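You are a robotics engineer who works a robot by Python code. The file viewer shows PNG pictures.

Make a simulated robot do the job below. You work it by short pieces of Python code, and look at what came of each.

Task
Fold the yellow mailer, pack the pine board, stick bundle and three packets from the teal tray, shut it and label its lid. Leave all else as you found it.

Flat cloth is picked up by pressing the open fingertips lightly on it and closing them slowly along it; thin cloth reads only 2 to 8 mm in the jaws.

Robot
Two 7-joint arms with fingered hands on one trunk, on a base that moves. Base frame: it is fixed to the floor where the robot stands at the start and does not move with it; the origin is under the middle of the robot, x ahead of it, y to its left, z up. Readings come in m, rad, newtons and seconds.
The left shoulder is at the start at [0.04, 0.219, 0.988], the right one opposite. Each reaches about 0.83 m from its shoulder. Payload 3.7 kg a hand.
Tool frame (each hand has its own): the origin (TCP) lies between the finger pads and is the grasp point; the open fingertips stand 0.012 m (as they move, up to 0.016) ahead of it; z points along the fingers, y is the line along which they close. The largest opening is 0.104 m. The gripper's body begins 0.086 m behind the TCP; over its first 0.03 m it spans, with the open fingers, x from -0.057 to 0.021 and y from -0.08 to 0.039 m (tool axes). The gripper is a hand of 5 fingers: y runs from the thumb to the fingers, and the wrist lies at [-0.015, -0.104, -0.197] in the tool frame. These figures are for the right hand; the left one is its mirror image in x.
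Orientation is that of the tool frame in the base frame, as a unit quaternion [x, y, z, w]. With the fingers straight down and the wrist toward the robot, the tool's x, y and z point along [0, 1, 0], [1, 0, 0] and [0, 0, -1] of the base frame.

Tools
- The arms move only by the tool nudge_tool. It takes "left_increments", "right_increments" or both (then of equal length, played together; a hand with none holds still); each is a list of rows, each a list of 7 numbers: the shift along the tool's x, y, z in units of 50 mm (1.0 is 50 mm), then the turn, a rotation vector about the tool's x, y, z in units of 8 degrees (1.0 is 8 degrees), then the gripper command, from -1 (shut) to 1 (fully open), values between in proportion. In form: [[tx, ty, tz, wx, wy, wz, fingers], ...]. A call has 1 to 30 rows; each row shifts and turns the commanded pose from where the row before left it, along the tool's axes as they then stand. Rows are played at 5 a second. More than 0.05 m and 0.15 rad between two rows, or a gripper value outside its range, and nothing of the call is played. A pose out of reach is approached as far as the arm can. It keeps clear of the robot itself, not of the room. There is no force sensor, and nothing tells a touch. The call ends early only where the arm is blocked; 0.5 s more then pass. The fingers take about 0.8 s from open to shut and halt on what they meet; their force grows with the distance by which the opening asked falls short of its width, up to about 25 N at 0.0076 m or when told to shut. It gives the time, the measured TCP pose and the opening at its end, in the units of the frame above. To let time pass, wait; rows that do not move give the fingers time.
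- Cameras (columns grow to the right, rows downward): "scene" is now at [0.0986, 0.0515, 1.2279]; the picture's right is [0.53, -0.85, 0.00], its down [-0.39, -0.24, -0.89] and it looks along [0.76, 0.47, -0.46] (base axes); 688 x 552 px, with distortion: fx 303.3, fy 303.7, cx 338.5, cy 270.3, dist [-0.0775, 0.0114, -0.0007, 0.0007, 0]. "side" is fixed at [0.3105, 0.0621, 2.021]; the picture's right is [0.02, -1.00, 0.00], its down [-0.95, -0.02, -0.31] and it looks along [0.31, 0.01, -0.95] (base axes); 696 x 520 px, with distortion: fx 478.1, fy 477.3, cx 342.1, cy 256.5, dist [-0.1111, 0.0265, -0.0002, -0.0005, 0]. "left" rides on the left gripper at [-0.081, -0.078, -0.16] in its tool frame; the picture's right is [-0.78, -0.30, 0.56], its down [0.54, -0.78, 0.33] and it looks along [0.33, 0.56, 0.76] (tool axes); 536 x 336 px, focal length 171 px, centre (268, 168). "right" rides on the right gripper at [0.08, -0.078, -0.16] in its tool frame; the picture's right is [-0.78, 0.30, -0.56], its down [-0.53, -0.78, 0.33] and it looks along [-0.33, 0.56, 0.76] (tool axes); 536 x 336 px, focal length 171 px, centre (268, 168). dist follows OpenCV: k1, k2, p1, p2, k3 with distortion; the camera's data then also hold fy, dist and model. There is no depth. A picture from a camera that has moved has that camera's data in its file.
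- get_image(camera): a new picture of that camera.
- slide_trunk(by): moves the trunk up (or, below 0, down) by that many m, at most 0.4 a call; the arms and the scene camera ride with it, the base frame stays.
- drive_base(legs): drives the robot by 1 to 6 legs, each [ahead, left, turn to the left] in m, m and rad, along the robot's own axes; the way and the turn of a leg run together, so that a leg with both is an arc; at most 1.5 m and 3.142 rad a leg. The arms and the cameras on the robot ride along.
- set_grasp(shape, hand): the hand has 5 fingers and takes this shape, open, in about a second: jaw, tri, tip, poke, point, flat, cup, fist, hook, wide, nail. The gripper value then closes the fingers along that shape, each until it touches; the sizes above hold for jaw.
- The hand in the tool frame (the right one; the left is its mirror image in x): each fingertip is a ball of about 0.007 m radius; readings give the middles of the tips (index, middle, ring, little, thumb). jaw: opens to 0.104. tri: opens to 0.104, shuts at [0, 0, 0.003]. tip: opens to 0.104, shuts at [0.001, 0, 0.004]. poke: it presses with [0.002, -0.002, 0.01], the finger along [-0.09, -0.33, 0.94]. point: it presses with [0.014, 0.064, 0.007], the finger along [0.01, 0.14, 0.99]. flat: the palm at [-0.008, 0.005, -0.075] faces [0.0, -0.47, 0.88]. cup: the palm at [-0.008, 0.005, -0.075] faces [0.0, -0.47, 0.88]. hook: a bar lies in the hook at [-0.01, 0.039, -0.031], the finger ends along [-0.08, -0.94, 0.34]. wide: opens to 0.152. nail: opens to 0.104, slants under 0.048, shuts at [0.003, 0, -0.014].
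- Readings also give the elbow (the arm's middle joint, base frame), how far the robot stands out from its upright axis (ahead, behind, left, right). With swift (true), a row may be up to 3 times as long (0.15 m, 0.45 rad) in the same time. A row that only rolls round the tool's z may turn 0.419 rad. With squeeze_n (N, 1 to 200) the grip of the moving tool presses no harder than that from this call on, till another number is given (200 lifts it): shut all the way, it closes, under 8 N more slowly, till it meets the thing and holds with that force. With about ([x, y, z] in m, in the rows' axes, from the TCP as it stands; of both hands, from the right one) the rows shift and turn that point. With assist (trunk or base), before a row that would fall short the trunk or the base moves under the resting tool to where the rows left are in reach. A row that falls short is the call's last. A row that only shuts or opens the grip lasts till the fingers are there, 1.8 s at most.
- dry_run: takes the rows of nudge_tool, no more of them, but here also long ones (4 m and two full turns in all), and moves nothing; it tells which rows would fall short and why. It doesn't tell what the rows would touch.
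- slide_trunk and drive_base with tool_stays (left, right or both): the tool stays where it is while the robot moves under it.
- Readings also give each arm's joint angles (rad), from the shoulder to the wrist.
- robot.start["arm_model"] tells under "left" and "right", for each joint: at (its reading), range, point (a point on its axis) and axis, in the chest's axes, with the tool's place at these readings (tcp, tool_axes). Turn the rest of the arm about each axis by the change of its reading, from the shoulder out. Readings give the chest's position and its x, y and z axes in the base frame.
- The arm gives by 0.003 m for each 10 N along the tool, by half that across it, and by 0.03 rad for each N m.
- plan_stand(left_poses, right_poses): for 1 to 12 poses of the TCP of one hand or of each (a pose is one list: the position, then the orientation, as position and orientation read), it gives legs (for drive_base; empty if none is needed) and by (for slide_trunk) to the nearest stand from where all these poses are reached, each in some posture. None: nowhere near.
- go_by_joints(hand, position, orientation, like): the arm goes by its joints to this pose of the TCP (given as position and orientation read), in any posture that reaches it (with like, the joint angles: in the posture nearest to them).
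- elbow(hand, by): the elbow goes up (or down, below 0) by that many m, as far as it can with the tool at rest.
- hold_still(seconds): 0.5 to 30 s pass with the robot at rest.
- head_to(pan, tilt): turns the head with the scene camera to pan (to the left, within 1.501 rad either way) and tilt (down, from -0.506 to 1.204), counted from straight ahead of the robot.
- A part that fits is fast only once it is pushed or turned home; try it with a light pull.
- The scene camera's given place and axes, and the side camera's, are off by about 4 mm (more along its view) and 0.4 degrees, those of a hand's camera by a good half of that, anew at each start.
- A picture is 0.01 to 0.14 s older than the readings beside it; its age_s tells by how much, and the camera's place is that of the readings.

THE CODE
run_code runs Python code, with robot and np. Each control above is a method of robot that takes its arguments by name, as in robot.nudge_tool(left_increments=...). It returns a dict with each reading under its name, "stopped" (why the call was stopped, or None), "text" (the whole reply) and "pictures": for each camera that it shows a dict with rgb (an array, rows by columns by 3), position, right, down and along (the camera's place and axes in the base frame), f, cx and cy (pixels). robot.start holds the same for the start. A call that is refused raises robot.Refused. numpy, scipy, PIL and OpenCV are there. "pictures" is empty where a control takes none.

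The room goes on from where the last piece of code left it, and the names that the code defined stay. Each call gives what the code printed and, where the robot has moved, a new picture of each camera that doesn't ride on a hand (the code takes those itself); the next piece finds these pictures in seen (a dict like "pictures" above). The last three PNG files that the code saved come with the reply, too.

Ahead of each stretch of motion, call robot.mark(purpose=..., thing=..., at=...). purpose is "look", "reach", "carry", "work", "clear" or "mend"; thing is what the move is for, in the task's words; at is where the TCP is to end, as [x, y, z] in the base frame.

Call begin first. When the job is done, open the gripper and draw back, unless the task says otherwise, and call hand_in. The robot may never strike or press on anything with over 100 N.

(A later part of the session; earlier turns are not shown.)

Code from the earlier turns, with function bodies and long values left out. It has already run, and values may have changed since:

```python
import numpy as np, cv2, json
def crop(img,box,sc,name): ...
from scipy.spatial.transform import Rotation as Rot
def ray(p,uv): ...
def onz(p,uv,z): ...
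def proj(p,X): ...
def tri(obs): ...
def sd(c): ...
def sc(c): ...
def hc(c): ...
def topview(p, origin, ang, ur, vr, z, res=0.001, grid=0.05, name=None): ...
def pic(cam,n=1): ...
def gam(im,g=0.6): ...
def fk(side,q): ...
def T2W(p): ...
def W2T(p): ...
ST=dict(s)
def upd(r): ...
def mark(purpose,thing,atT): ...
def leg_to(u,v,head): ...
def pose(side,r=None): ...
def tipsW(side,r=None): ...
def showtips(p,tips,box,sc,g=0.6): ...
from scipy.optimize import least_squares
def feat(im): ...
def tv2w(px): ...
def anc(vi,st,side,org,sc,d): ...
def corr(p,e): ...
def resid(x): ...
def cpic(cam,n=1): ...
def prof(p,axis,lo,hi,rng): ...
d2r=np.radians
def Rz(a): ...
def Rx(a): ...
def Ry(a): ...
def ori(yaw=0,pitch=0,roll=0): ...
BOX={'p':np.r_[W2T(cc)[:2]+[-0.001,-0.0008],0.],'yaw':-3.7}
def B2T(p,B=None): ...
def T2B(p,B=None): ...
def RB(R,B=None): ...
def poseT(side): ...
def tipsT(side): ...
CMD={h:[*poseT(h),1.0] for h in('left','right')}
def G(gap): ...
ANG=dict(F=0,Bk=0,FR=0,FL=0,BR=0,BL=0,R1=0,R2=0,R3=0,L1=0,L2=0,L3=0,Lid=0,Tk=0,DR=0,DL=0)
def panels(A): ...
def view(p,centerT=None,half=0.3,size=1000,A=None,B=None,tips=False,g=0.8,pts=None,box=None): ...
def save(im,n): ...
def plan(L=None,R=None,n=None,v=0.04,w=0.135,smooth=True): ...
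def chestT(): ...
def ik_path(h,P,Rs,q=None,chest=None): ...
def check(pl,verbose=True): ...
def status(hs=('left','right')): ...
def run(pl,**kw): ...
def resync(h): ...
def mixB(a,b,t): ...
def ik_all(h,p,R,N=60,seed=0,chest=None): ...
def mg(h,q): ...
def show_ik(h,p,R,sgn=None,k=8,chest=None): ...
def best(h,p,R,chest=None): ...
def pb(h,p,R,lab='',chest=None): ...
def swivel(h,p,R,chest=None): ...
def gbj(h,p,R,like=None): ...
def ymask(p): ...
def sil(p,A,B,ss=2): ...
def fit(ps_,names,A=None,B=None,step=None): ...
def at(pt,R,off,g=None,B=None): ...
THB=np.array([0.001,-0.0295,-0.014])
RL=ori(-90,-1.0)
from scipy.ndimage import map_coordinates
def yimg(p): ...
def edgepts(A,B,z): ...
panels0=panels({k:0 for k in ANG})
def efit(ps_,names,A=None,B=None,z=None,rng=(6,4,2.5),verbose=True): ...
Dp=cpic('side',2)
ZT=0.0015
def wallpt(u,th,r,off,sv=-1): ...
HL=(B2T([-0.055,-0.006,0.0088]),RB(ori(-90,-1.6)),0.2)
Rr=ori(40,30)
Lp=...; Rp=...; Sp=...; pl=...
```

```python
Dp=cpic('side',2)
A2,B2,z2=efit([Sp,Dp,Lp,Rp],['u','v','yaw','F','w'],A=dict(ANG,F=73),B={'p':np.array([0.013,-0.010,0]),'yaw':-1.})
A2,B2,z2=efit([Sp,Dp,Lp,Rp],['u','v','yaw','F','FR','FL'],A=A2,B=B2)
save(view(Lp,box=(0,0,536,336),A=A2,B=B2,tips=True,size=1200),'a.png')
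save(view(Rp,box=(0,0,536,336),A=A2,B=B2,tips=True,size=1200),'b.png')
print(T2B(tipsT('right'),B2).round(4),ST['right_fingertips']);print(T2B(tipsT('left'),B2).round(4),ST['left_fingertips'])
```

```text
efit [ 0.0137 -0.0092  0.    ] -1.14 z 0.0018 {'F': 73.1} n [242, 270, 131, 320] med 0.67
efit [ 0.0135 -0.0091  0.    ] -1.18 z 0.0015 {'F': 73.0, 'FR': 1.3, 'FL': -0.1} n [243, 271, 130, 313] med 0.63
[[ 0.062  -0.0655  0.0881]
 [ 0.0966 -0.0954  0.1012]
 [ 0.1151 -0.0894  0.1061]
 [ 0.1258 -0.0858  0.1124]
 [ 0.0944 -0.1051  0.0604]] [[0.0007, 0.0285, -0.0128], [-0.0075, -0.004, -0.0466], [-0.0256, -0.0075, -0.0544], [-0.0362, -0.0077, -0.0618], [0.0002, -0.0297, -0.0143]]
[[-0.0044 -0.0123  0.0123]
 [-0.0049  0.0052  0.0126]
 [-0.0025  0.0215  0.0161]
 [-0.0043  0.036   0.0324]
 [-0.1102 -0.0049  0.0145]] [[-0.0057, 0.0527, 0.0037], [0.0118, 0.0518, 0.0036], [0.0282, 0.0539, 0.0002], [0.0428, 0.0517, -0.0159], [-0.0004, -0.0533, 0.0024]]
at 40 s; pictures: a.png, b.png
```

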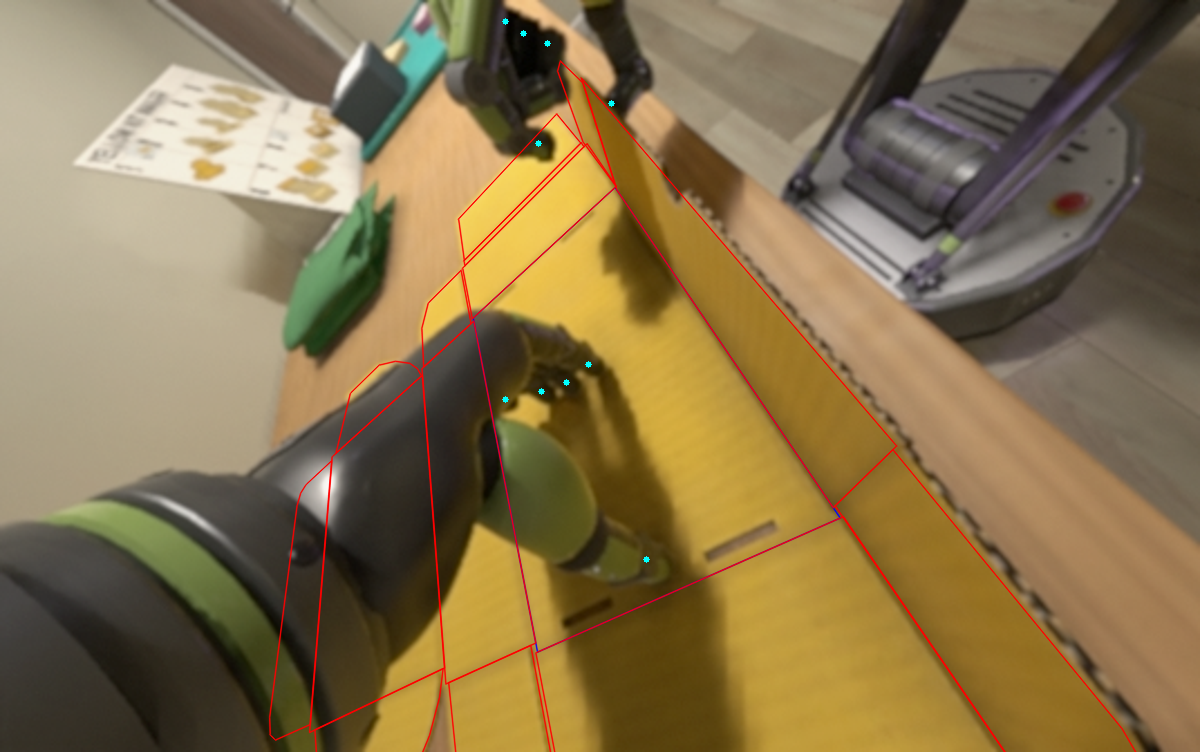

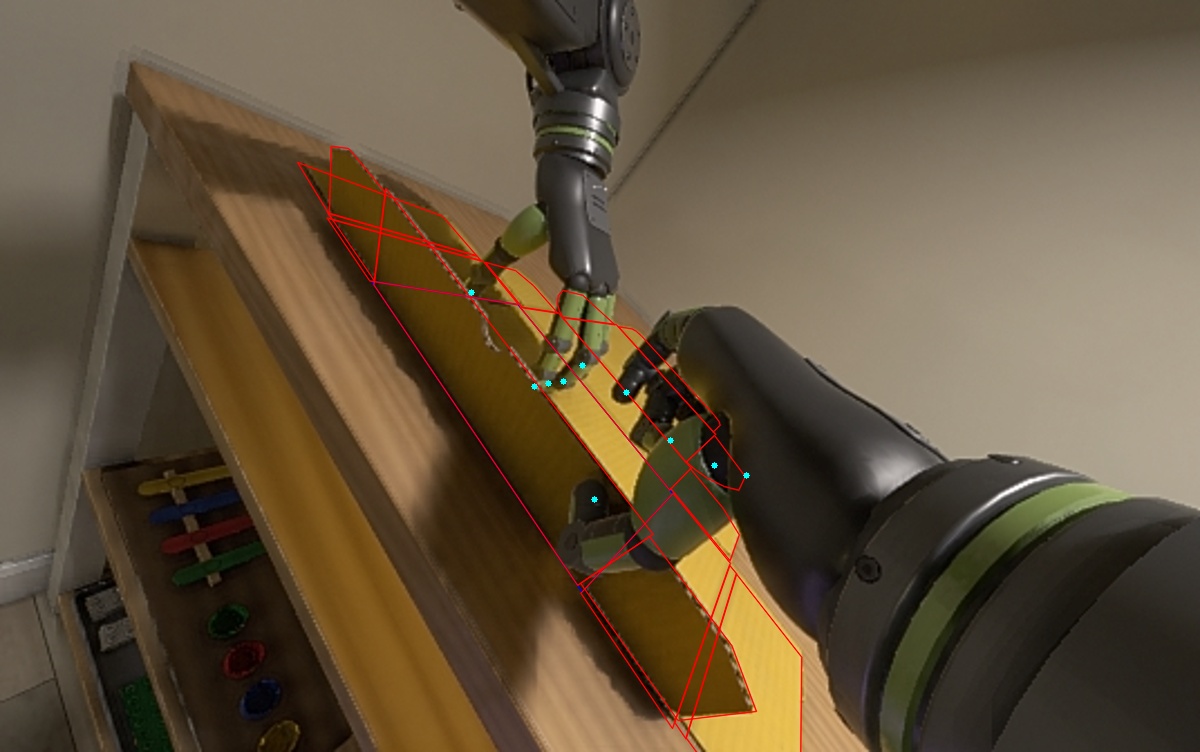

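```python
BOX.update(B2);ANG['F']=73
CMD['left'][0]=CMD['left'][0]-np.array([4.9,0.2,0.4])/1000;CMD['right'][0]=CMD['right'][0]-np.array([0,1.4,1.0])/1000
HL=(CMD['left'][0]+[0,0,-0.001],CMD['left'][1]@Rx(1.0),0.2)
pl=plan(L=[HL,HL,HL],R=[at(wallpt(0.095,a,r,0.0095),Rr,THB) for a,r in((80,0.061),(98,0.061),(116,0.061))],n=[1,2,2])
if check(pl):
    run(pl);print(T2B(tipsT('left')).round(4),ST['left_fingertips']);print(ST['right_fingertips'])
    def shots(n=2):
        global Lp,Rp,Sp,Dp
        Lp=cpic('left',n);Sp=cpic('scene',n);Rp=cpic('right',n);Dp=cpic('side',1)
    def show(A=None,B=None,which='LRS',tips=True,half=0.3):
        for c,nm in zip(which,'abc'):
            p={'L':Lp,'R':Rp,'S':Sp,'D':Dp}[c]
            save(view(p,box=(0,0,536,336),A=A,B=B,tips=tips,size=1200) if c in'LR' else view(p,half=half,A=A,B=B,tips=tips,centerT=B2T([0,0.04,0.07],B)),nm+'.png')
    shots()
    A2,B2,z2=efit([Sp,Dp,Lp,Rp],['u','v','yaw','F'],A=dict(ANG,F=110),rng=(10,6,3));show(A2,B2)
```

```text
left 5 rows; ik err 0.0002 q end [ 0.98  0.79 -0.65  0.86  1.56 -1.73 -1.69] elbow min u,w -0.083 0.202 max v -0.284 wrist min u,w -0.145 0.209
right 5 rows; ik err 0.0001 q end [ 1.07 -0.14 -1.49  1.44  0.04 -0.97  1.17] elbow min u,w 0.504 0.155 max v -0.211 wrist min u,w 0.212 0.18
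dry: every row is in reach
TEXT: ["left joints allow a turn about the tool's z of: [0.873, -4.538]", "right joints allow a turn about the tool's z of: [0.524, -1.222]"]
left T [-0.0445 -0.0148  0.0157] err mm [2.6 2.5 8.3] deg [ 0.6 -1.2 -0. ] gap 0.0896 q [0.988, 0.801, -0.642, 0.88, 1.581, -1.74, -1.679] elbow [-0.09 -0.29  0.21]
right T [ 0.0881 -0.0476  0.0665] err mm [ 0.6 -1.4  3.4] deg [-0.1  0.2 -0.1] gap 0.043 q [1.101, -0.126, -1.511, 1.47, 0.056, -0.984, 1.206] elbow [ 0.51 -0.2   0.18]
[[-0.0055 -0.0138  0.0106]
 [-0.006   0.0025  0.0105]
 [-0.0034  0.02    0.0145]
 [-0.0048  0.0345  0.0308]
 [-0.1112 -0.006   0.0146]] [[-0.0057, 0.0527, 0.0037], [0.0106, 0.0518, 0.004], [0.0282, 0.0539, 0.0002], [0.0428, 0.0517, -0.0159], [-0.0004, -0.0533, 0.0024]]
[[0.0007, 0.0285, -0.0128], [-0.0075, -0.004, -0.0466], [-0.0256, -0.0075, -0.0544], [-0.0362, -0.0077, -0.0618], [0.0003, -0.0292, -0.015]]
efit [ 0.014  -0.0074  0.    ] -0.9 z 0.0015 {'F': 109.3} n [252, 283, 215, 275] med 0.62
at 41 s; pictures: scene, side, a.png, b.png, c.png
```

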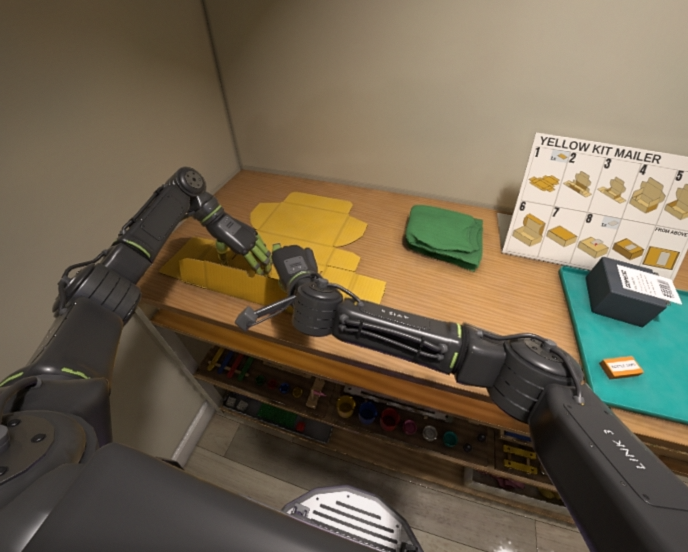

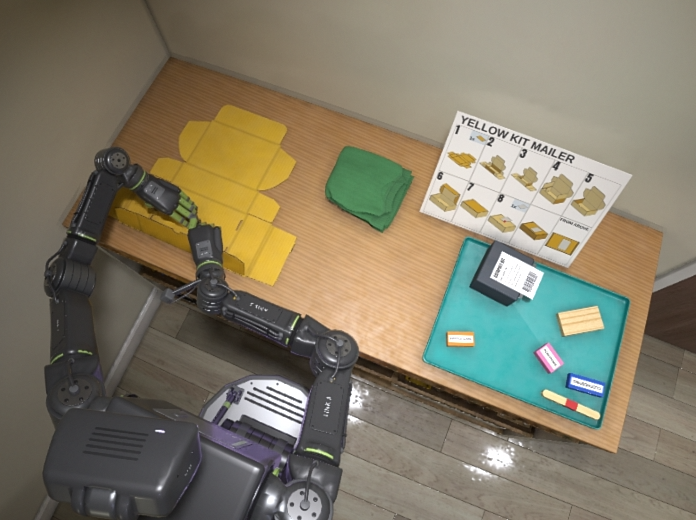

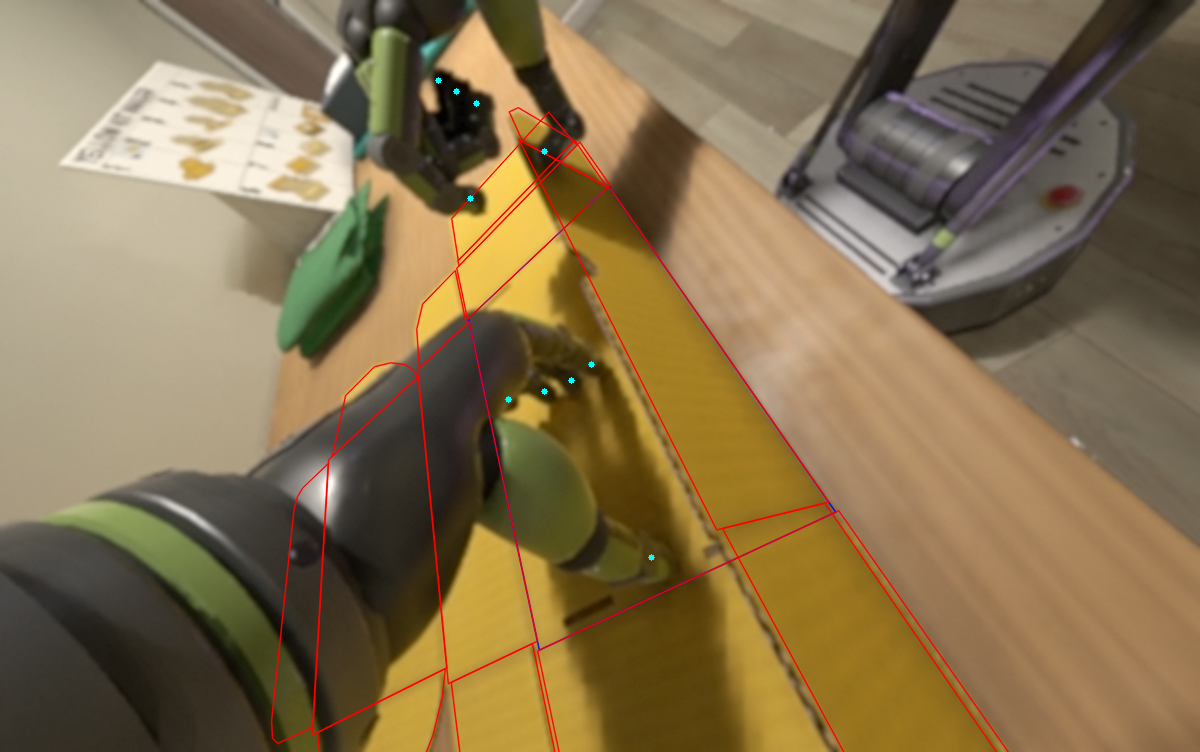

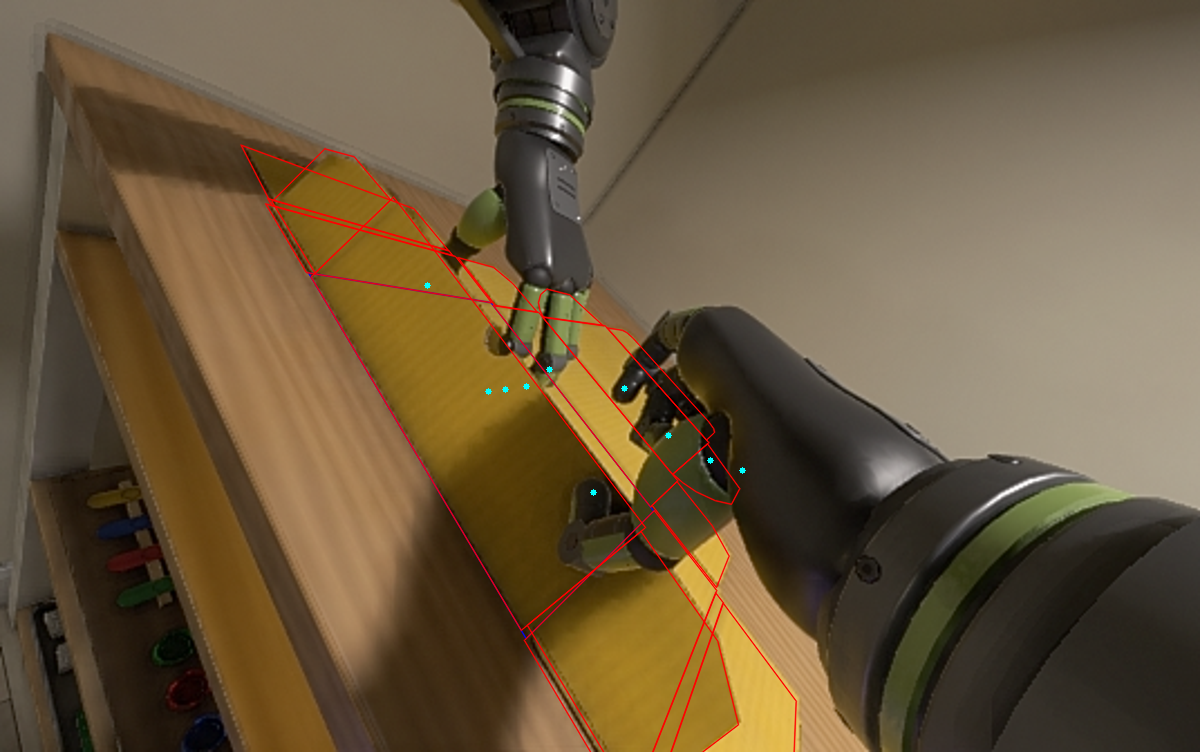

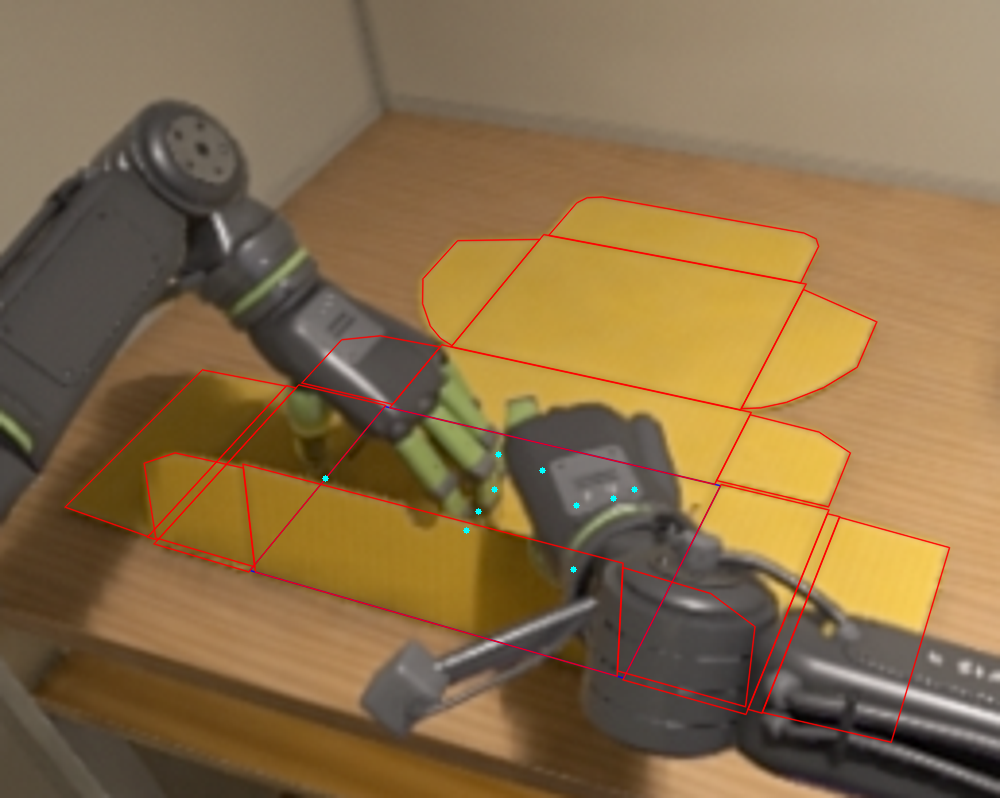

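```python
BOX.update(B2)
pl=plan(R=[at(wallpt(0.097,a,r,0.0095),Rr,THB) for a,r in((95,0.061),(68,0.063))],n=[1,2])
mark('clear','front wall of the yellow mailer',pl['right']['P'][-1])
run(pl);status(['left']);shots()
A2,B2,z2=efit([Sp,Dp,Lp,Rp],['u','v','yaw','F'],A=dict(ANG,F=85),rng=(14,8,4,3));show(A2,B2)
```

```text
TEXT: ["right joints allow a turn about the tool's z of: [0.524, -1.222]"]
right T [ 0.0905 -0.0948  0.0586] err mm [ 1.1 -0.1 -0.4] deg [ 0.   0.2 -0. ] gap 0.0438 q [1.047, -0.119, -1.55, 1.604, -0.016, -1.103, 1.244] elbow [ 0.52 -0.21  0.16]
left T [-0.0444 -0.0145  0.0155] err mm [2.7 2.8 8.1] deg [ 0.7 -1.3  0.1] gap 0.0897 q [0.983, 0.803, -0.639, 0.885, 1.583, -1.735, -1.676] elbow [-0.09 -0.29  0.2 ]
efit [ 0.0135 -0.0085  0.    ] -0.84 z 0.0015 {'F': 69.2} n [266, 223, 136, 335] med 0.59
at 42 s; pictures: scene, side, a.png, b.png, c.png
```

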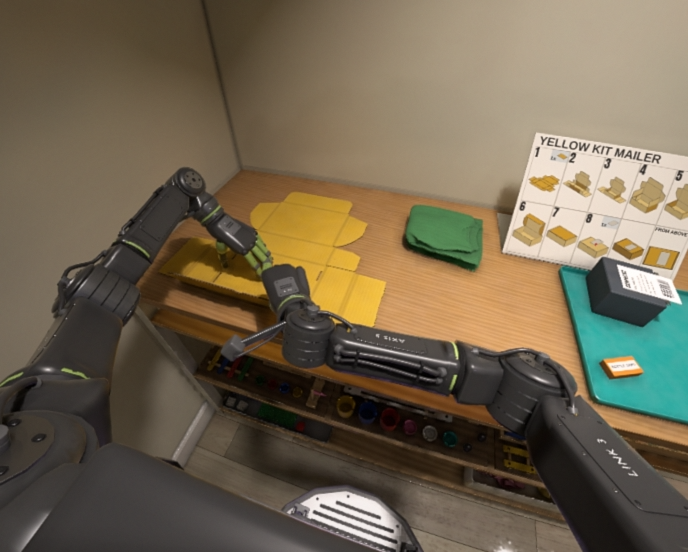

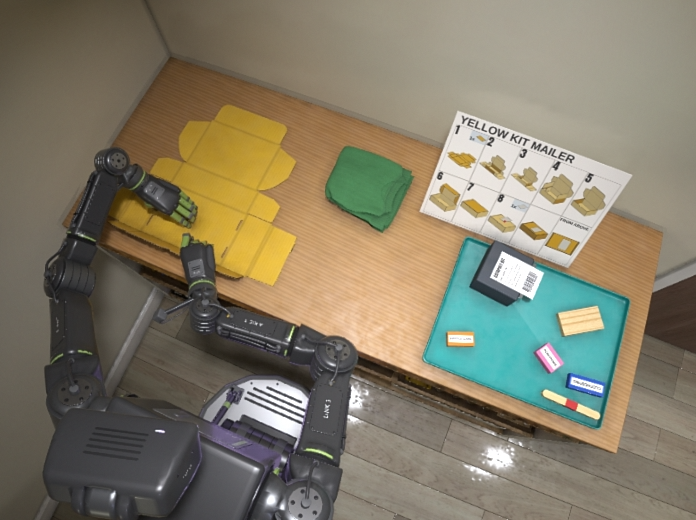

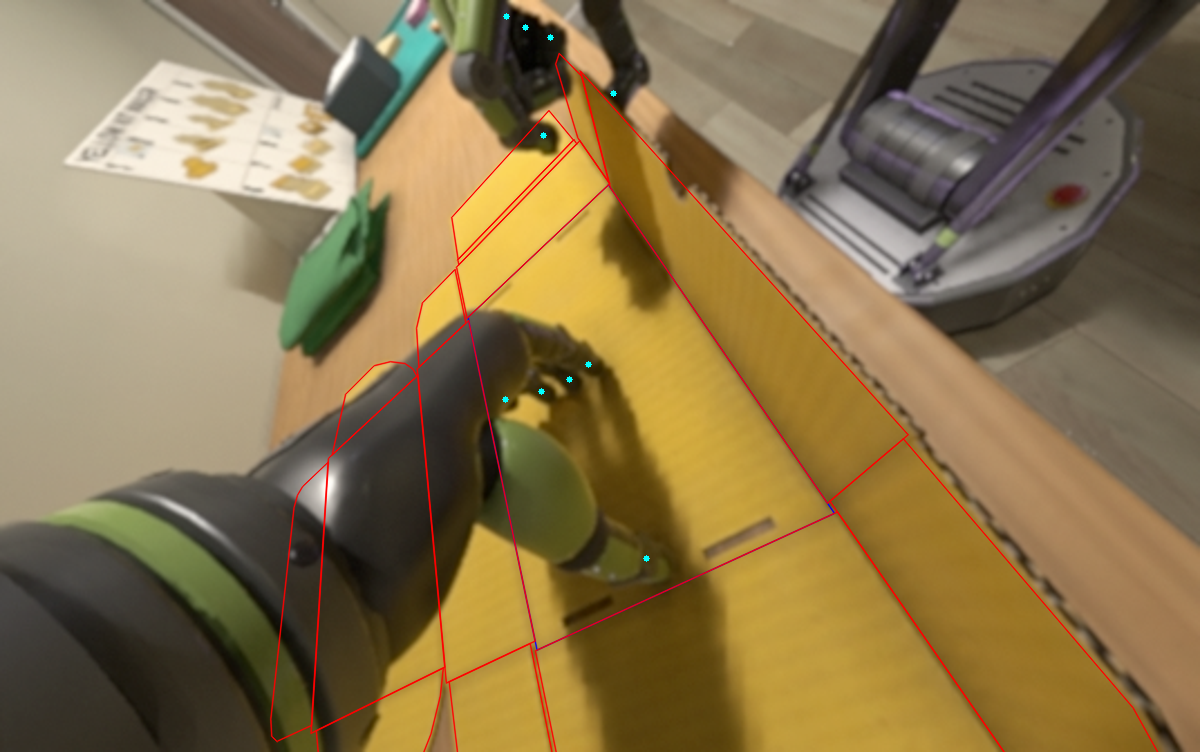

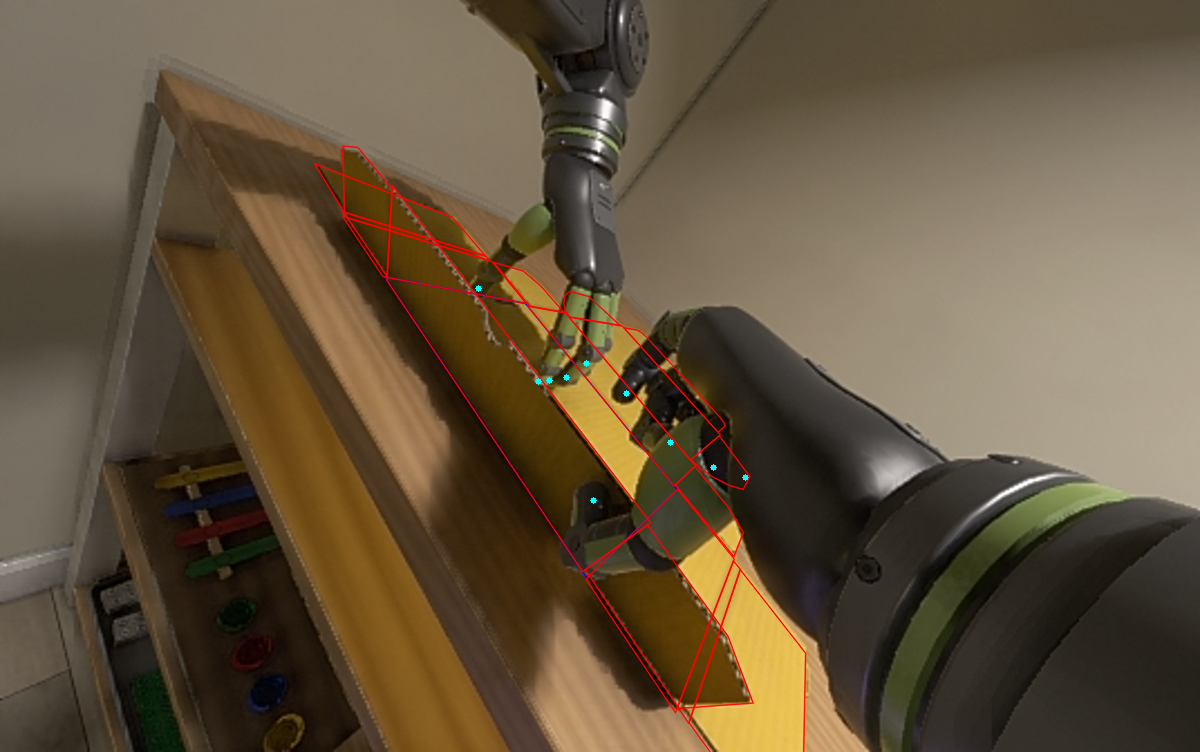

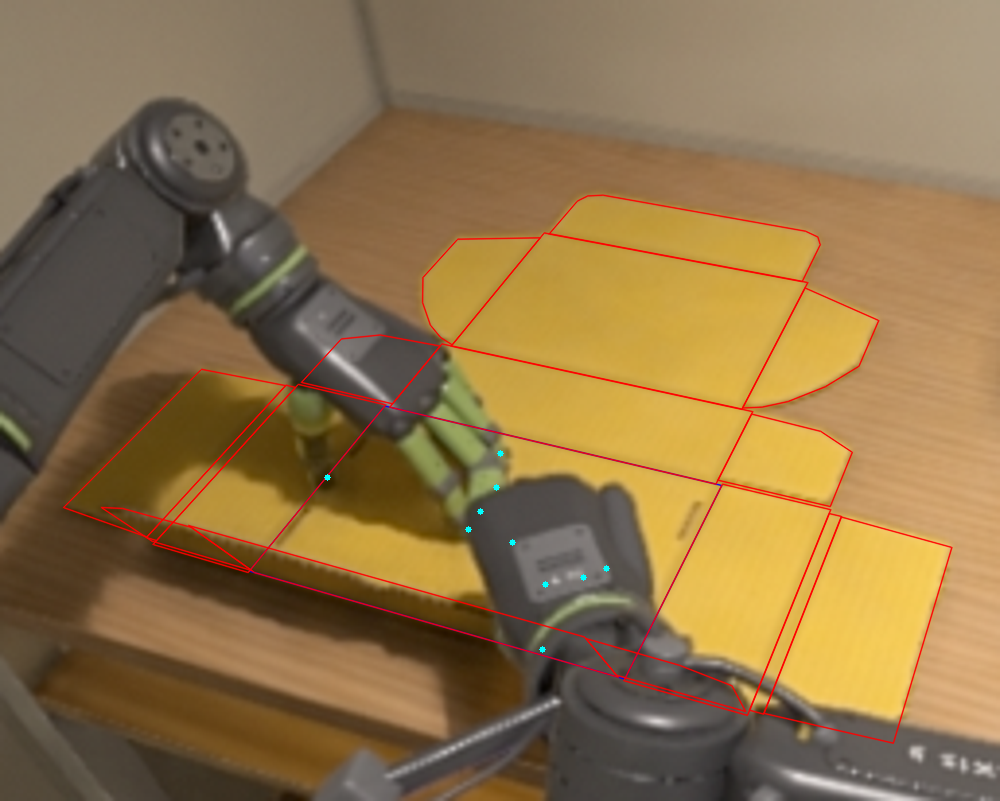

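```python
BOX.update(B2)
pl=plan(R=[at(wallpt(0.097,a,r,0.0095),Rr,THB) for a,r in((48,0.065),(28,0.068))],n=[1,2])
mark('clear','front wall of the yellow mailer',pl['right']['P'][-1])
run(pl);status(['left']);shots()
A2,B2,z2=efit([Sp,Dp,Lp,Rp],['u','v','yaw','F'],A=dict(ANG,F=45),rng=(20,12,6,3));show(A2,B2);print(ST['clock'])
```

```text
TEXT: ["right joints allow a turn about the tool's z of: [0.524, -1.571]"]
right T [ 0.089  -0.1275  0.0289] err mm [0.4 0.3 1.2] deg [-0.   0.3  0. ] gap 0.0434 q [0.956, -0.126, -1.607, 1.632, -0.126, -1.14, 1.286] elbow [ 0.51 -0.23  0.13]
left T [-0.0448 -0.0149  0.0159] err mm [2.3 2.4 8.5] deg [ 0.8 -1.4  0.1] gap 0.0905 q [0.984, 0.803, -0.639, 0.883, 1.583, -1.735, -1.677] elbow [-0.09 -0.29  0.2 ]
efit [ 0.0135 -0.0078  0.    ] -0.95 z 0.0015 {'F': 42.3} n [206, 252, 69, 386] med 0.61
43.3
at 43 s; pictures: scene, side, a.png, b.png, c.png
```

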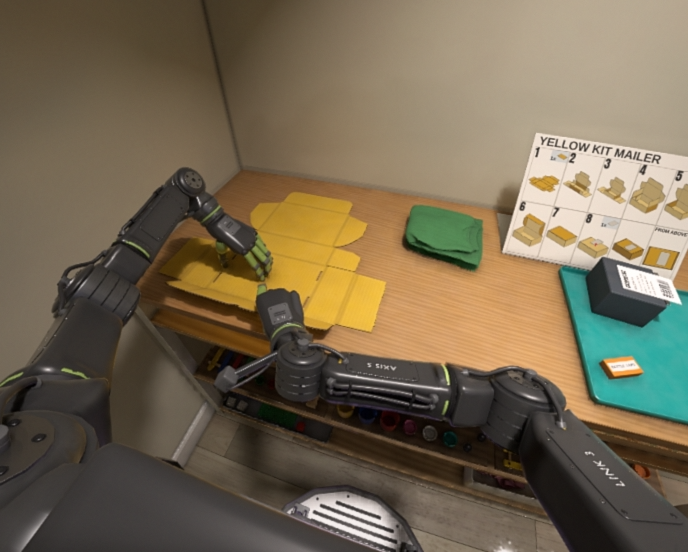

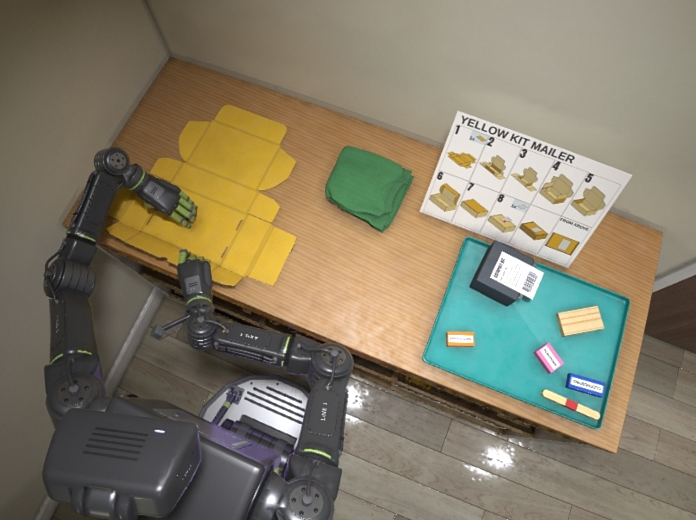

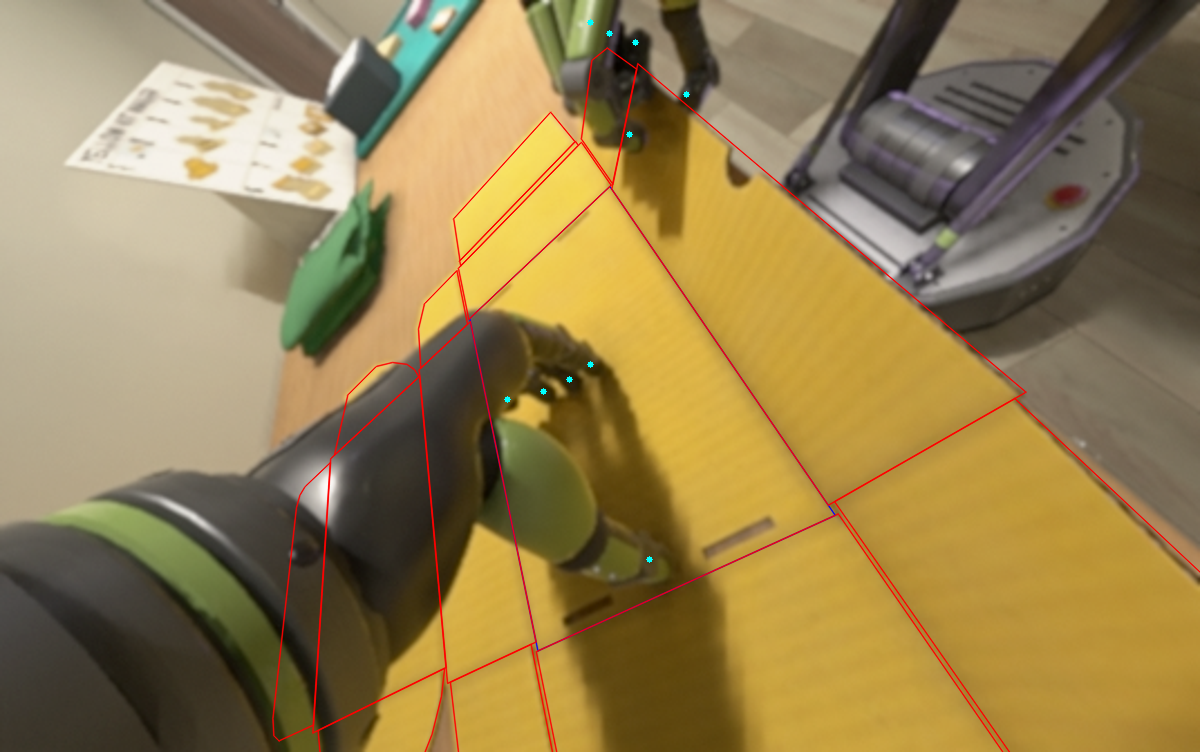

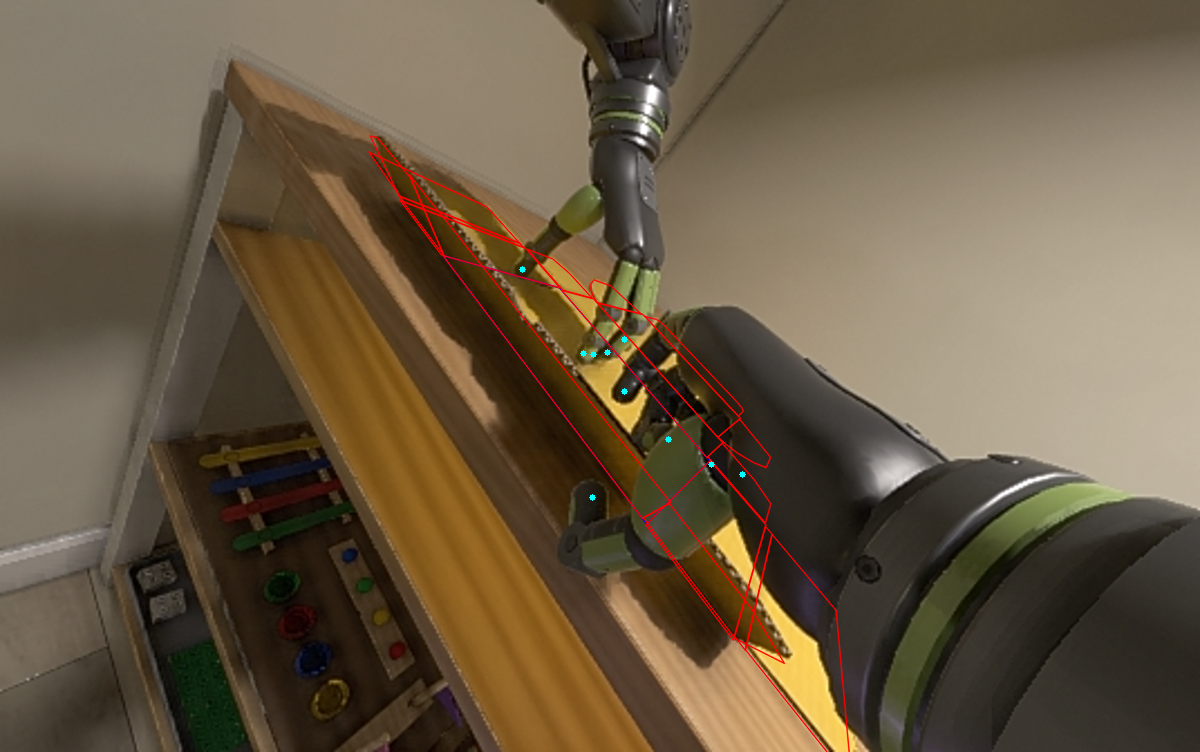

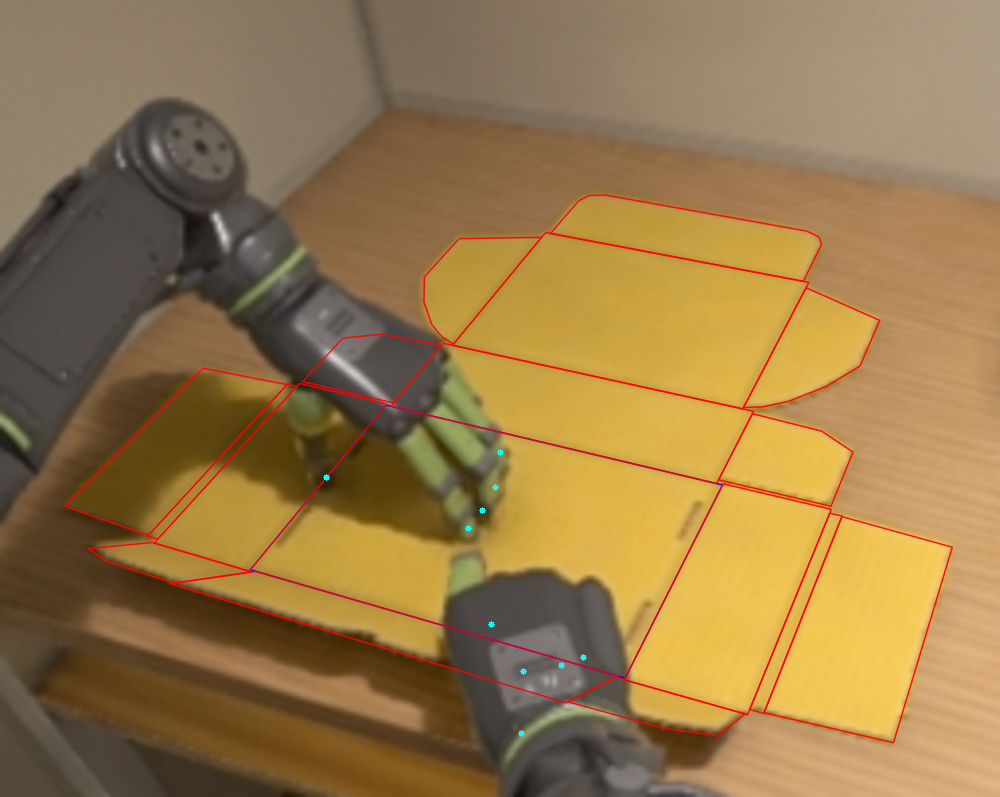

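```python
pl=plan(R=[at([0.097,-0.146,0.047],ori(40,33),THB)],n=[2])
mark('reach','front wall of the yellow mailer',pl['right']['P'][-1])
run(pl);shots()
A2,B2,z2=efit([Sp,Dp,Lp,Rp],['u','v','yaw','F'],A=dict(ANG,F=48),rng=(20,12,6,3));show(A2,B2);print(ST['clock'])
```

```text
TEXT: ["right joints allow a turn about the tool's z of: [0.524, -1.571]"]
right T [ 0.0893 -0.1308  0.053 ] err mm [ 0.5 -0.6  1.7] deg [0.2 0.2 0. ] gap 0.0434 q [0.979, -0.124, -1.604, 1.684, -0.159, -1.175, 1.3] elbow [ 0.51 -0.23  0.14]
efit [ 0.0135 -0.0075  0.    ] -0.96 z 0.0015 {'F': 43.1} n [211, 248, 104, 386] med 0.71
44.1
at 44 s; pictures: scene, side, a.png, b.png, c.png
```

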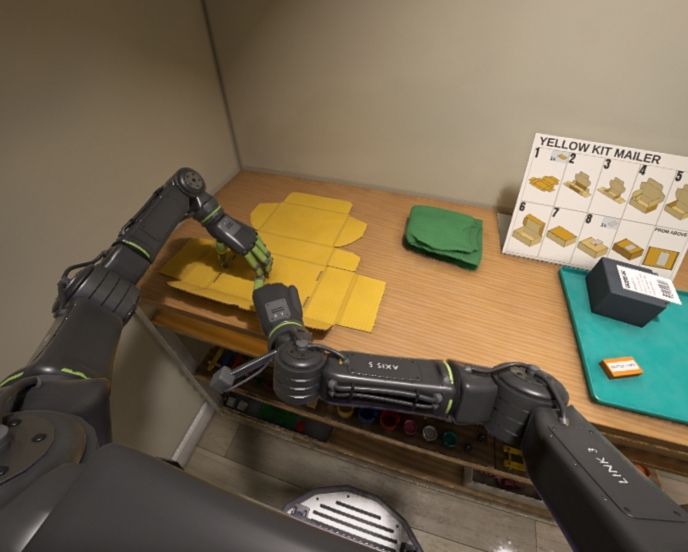

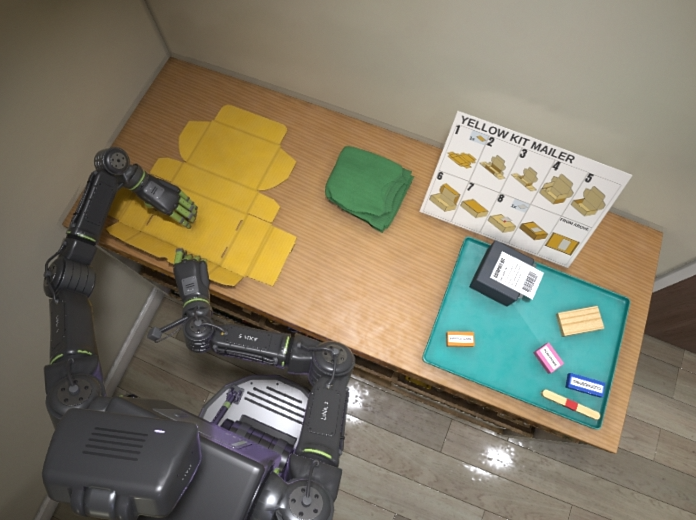

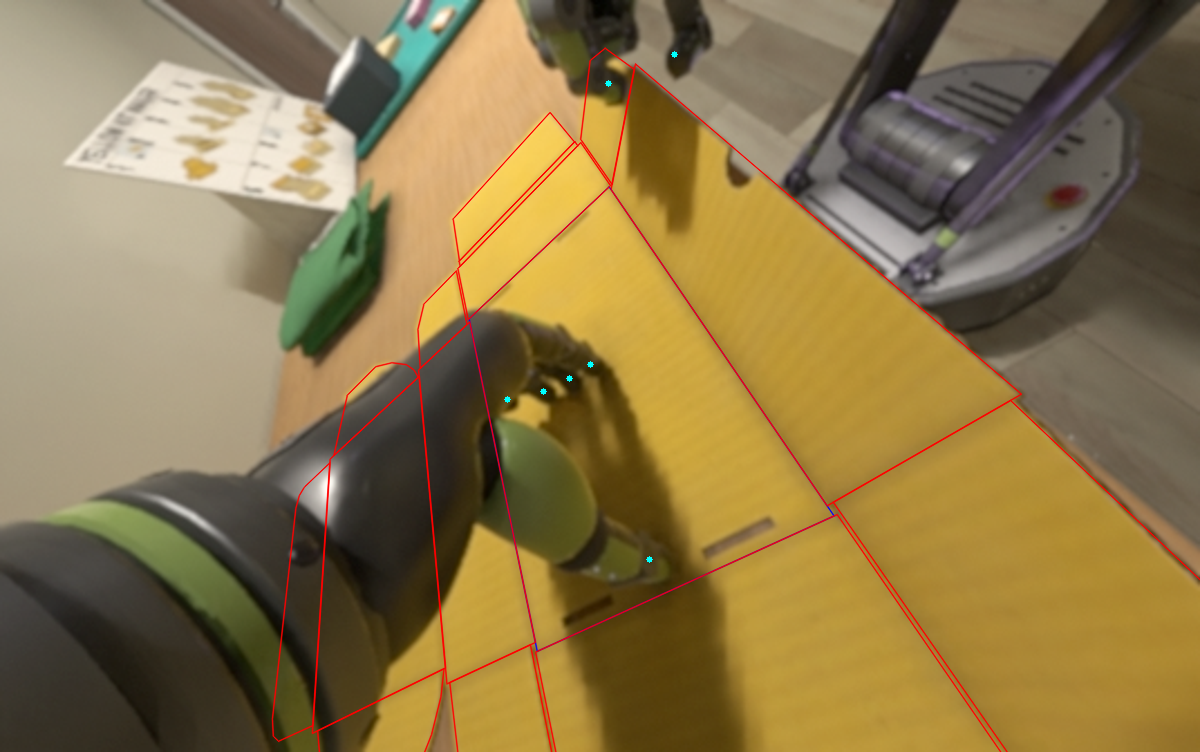

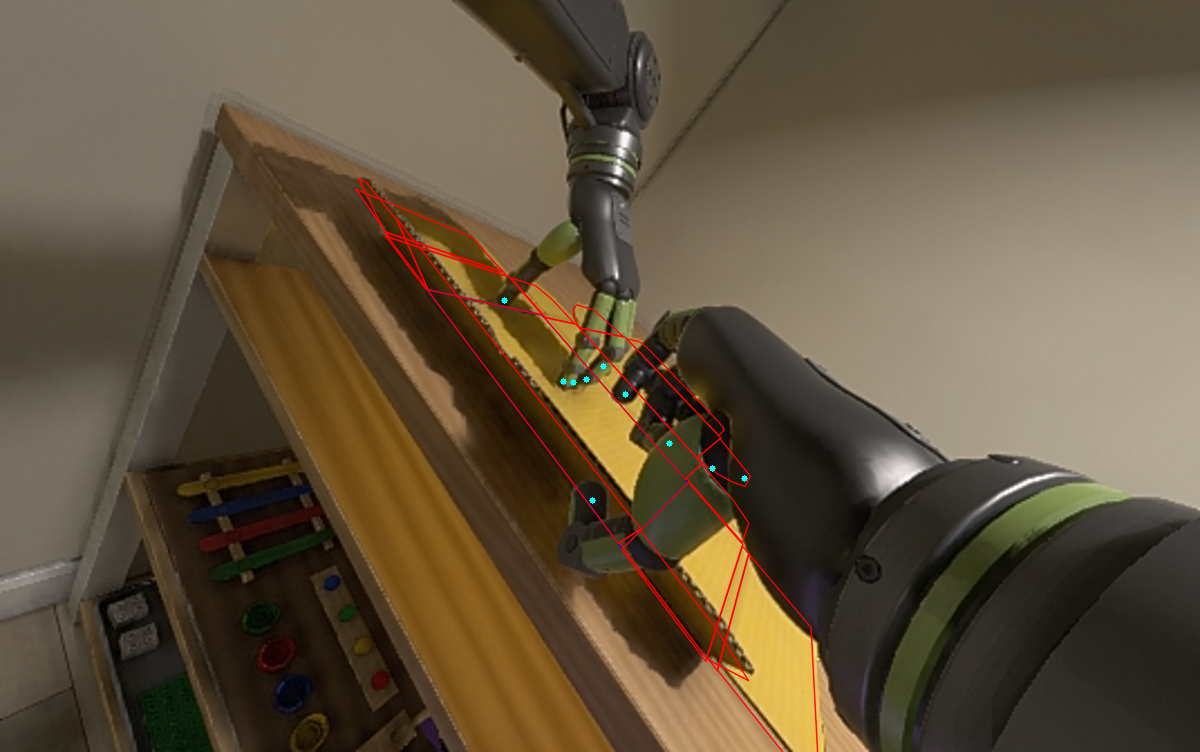

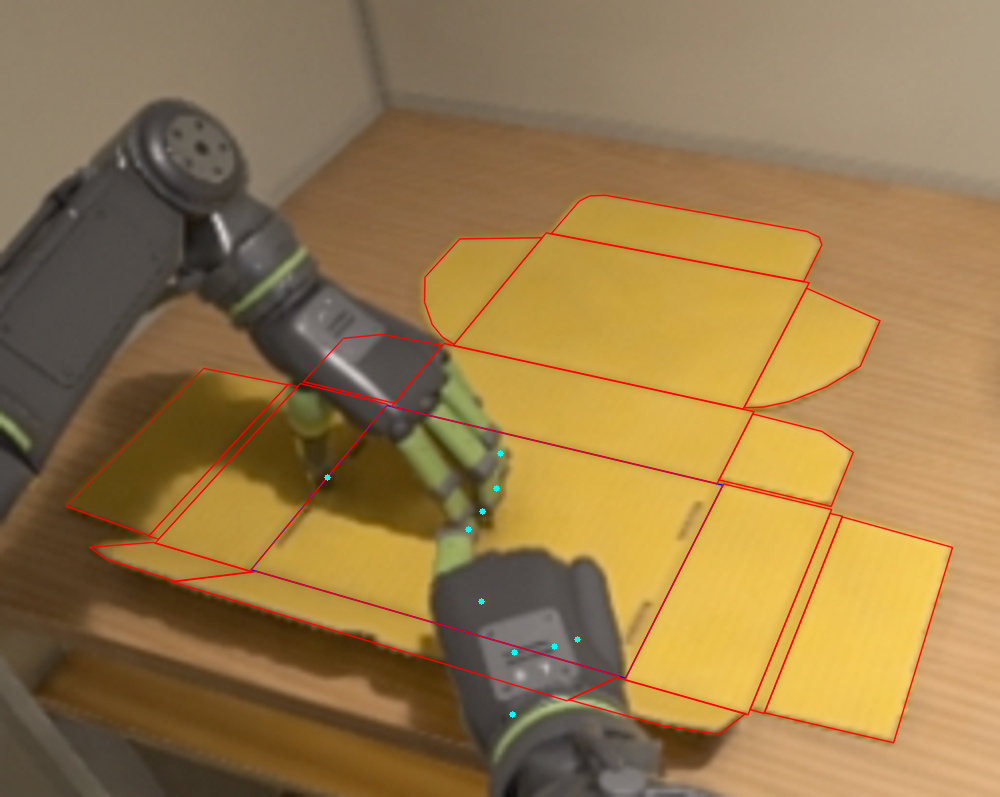

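```python
BOX.update(B2);ANG['F']=44
def jdef(h,ptT):
    cp,cR=chestT();q=np.array(ST[h+'_joint angles']);t,Rr_,pts_,ax=fk(h,q);p,R=poseT(h)
    print('fk-meas mm',((cR@t+cp-p)*1000).round(1),np.degrees(Rot.from_matrix(cR@Rr_@R.T).as_rotvec()).round(2))
    e=np.r_[cR.T@(p-CMD[h][0]),cR.T@Rot.from_matrix(R@CMD[h][1].T).as_rotvec()]
    J=np.r_[np.cross(ax,t-pts_).T,ax.T];print('dq',(np.linalg.pinv(J)@e*1000).round(1))
    c=cR.T@(ptT-cp);print('tau per N up',np.cross(ax,c-pts_)[:,2].round(3))
jdef('left',tipsT('left')[:2].mean(0));jdef('right',tipsT('right')[4])
print(ST['chest position'],ST['chest axes'],ST['robot x, y, heading'])
```

```text
fk-meas mm [ 1.8 -0.2  1.9] [-0.14  0.14  0.18]
dq [ 3.4  4.4 14.8  6.7 18.8 -4.9 -0.3]
tau per N up [ 0.471  0.071  0.266  0.137  0.146 -0.022  0.007]
fk-meas mm [0.9 0.4 1.9] [0.04 0.14 0.02]
dq [ 0.3  2.2  0.1  6.8 -4.2 -3.   1.1]
tau per N up [ 0.328 -0.26   0.342  0.222 -0.137  0.049  0.016]
[0.1858, 0.3457, 1.1569] [[0.9309, -0.3653, -0.001], [0.3653, 0.9309, -0.0017], [0.0016, 0.0012, 1.0]] [0.1851, 0.3487, -0.373]
at 44 s; pictures: none, as the robot has not moved
```

```python
HLr=RB(ori(-90,-1.8))
pl=plan(L=[(B2T([-0.052,0.008,0.024]),HLr,0.2),(B2T([-0.05,0.032,0.020]),HLr,0.2),(B2T([-0.05,0.032,0.002]),HLr,0.2)],
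        R=[at([0.097,-0.146,0.044],ori(40,31),THB),at([0.097,-0.143,0.042],Rr,THB),at(wallpt(0.097,42,0.066,0.0095),Rr,THB)],n=[1,2,2])
mark('reach','yellow mailer',pl['left']['P'][-1])
if check(pl):
    run(pl);print(T2B(tipsT('left')).round(4))
    pl=plan(R=[at(wallpt(0.097,a,r,0.0095),ori(40,pt),THB) for a,r,pt in((70,0.063,30),(110,0.061,28),(145,0.061,22))],n=[2,3,3])
    mark('work','front wall of the yellow mailer',pl['right']['P'][-1])
    if check(pl):
        run(pl);status(['left']);print(ST['right_fingertips']);shots()
        A2,B2,z2=efit([Sp,Dp,Lp,Rp],['u','v','yaw','F'],A=dict(ANG,F=142),rng=(10,6,3));show(A2,B2);print(ST['clock'])
```

```text
left 5 rows; ik err 0.0002 q end [ 1.18  0.61 -0.72  0.45  1.47 -1.71 -1.85] elbow min u,w -0.082 0.202 max v -0.233 wrist min u,w -0.142 0.203
right 5 rows; ik err 0.0002 q end [ 0.99 -0.14 -1.59  1.62 -0.08 -1.14  1.27] elbow min u,w 0.51 0.142 max v -0.224 wrist min u,w 0.219 0.16
dry: every row is in reach
TEXT: ["left joints allow a turn about the tool's z of: [0.0, -4.189]", "right joints allow a turn about the tool's z of: [0.524, -2.094]"]
left T [-0.0351  0.0283  0.0132] err mm [ 0.8  2.9 11.2] deg [ 0.7 -1.4 -0.5] gap 0.0883 q [1.192, 0.607, -0.696, 0.445, 1.475, -1.731, -1.854] elbow [-0.04 -0.23  0.23]
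right T [ 0.0888 -0.1184  0.0413] err mm [ 0.2 -0.5  0.1] deg [0.3 0.1 0.1] gap 0.0434 q [0.986, -0.131, -1.587, 1.623, -0.089, -1.136, 1.267] elbow [ 0.51 -0.22  0.14]
[[ 0.0033  0.0288  0.0091]
 [ 0.0031  0.0443  0.0105]
 [ 0.0049  0.0626  0.013 ]
 [ 0.0029  0.0771  0.0293]
 [-0.1026  0.035   0.0112]]
right 8 rows; ik err 0.0001 q end [ 1.15 -0.18 -1.5   1.25  0.29 -0.89  1.05] elbow min u,w 0.496 0.145 max v -0.202 wrist min u,w 0.209 0.16
dry: every row is in reach
TEXT: ["right joints allow a turn about the tool's z of: [0.524, -0.524]"]
right T [ 0.0884 -0.0196  0.0478] err mm [-1.8 -1.7  5.5] deg [ 0.1  0.3 -0.2] gap 0.0432 q [1.164, -0.18, -1.504, 1.265, 0.302, -0.899, 1.065] elbow [ 0.5 -0.2  0.2]
left T [-0.0359  0.0274  0.0144] err mm [ 0.1  2.  12.4] deg [ 1.  -1.7 -0.4] gap 0.0905 q [1.196, 0.609, -0.695, 0.442, 1.477, -1.731, -1.857] elbow [-0.04 -0.23  0.23]
[[0.0007, 0.0285, -0.0128], [-0.0075, -0.004, -0.0466], [-0.0256, -0.0075, -0.0544], [-0.0362, -0.0077, -0.0618], [0.0012, -0.0301, -0.0152]]
efit [ 0.0148 -0.0064  0.    ] -0.61 z 0.0015 {'F': 135.3} n [302, 256, 188, 333] med 0.6
47.7
at 48 s; pictures: scene, side, a.png, b.png, c.png
```

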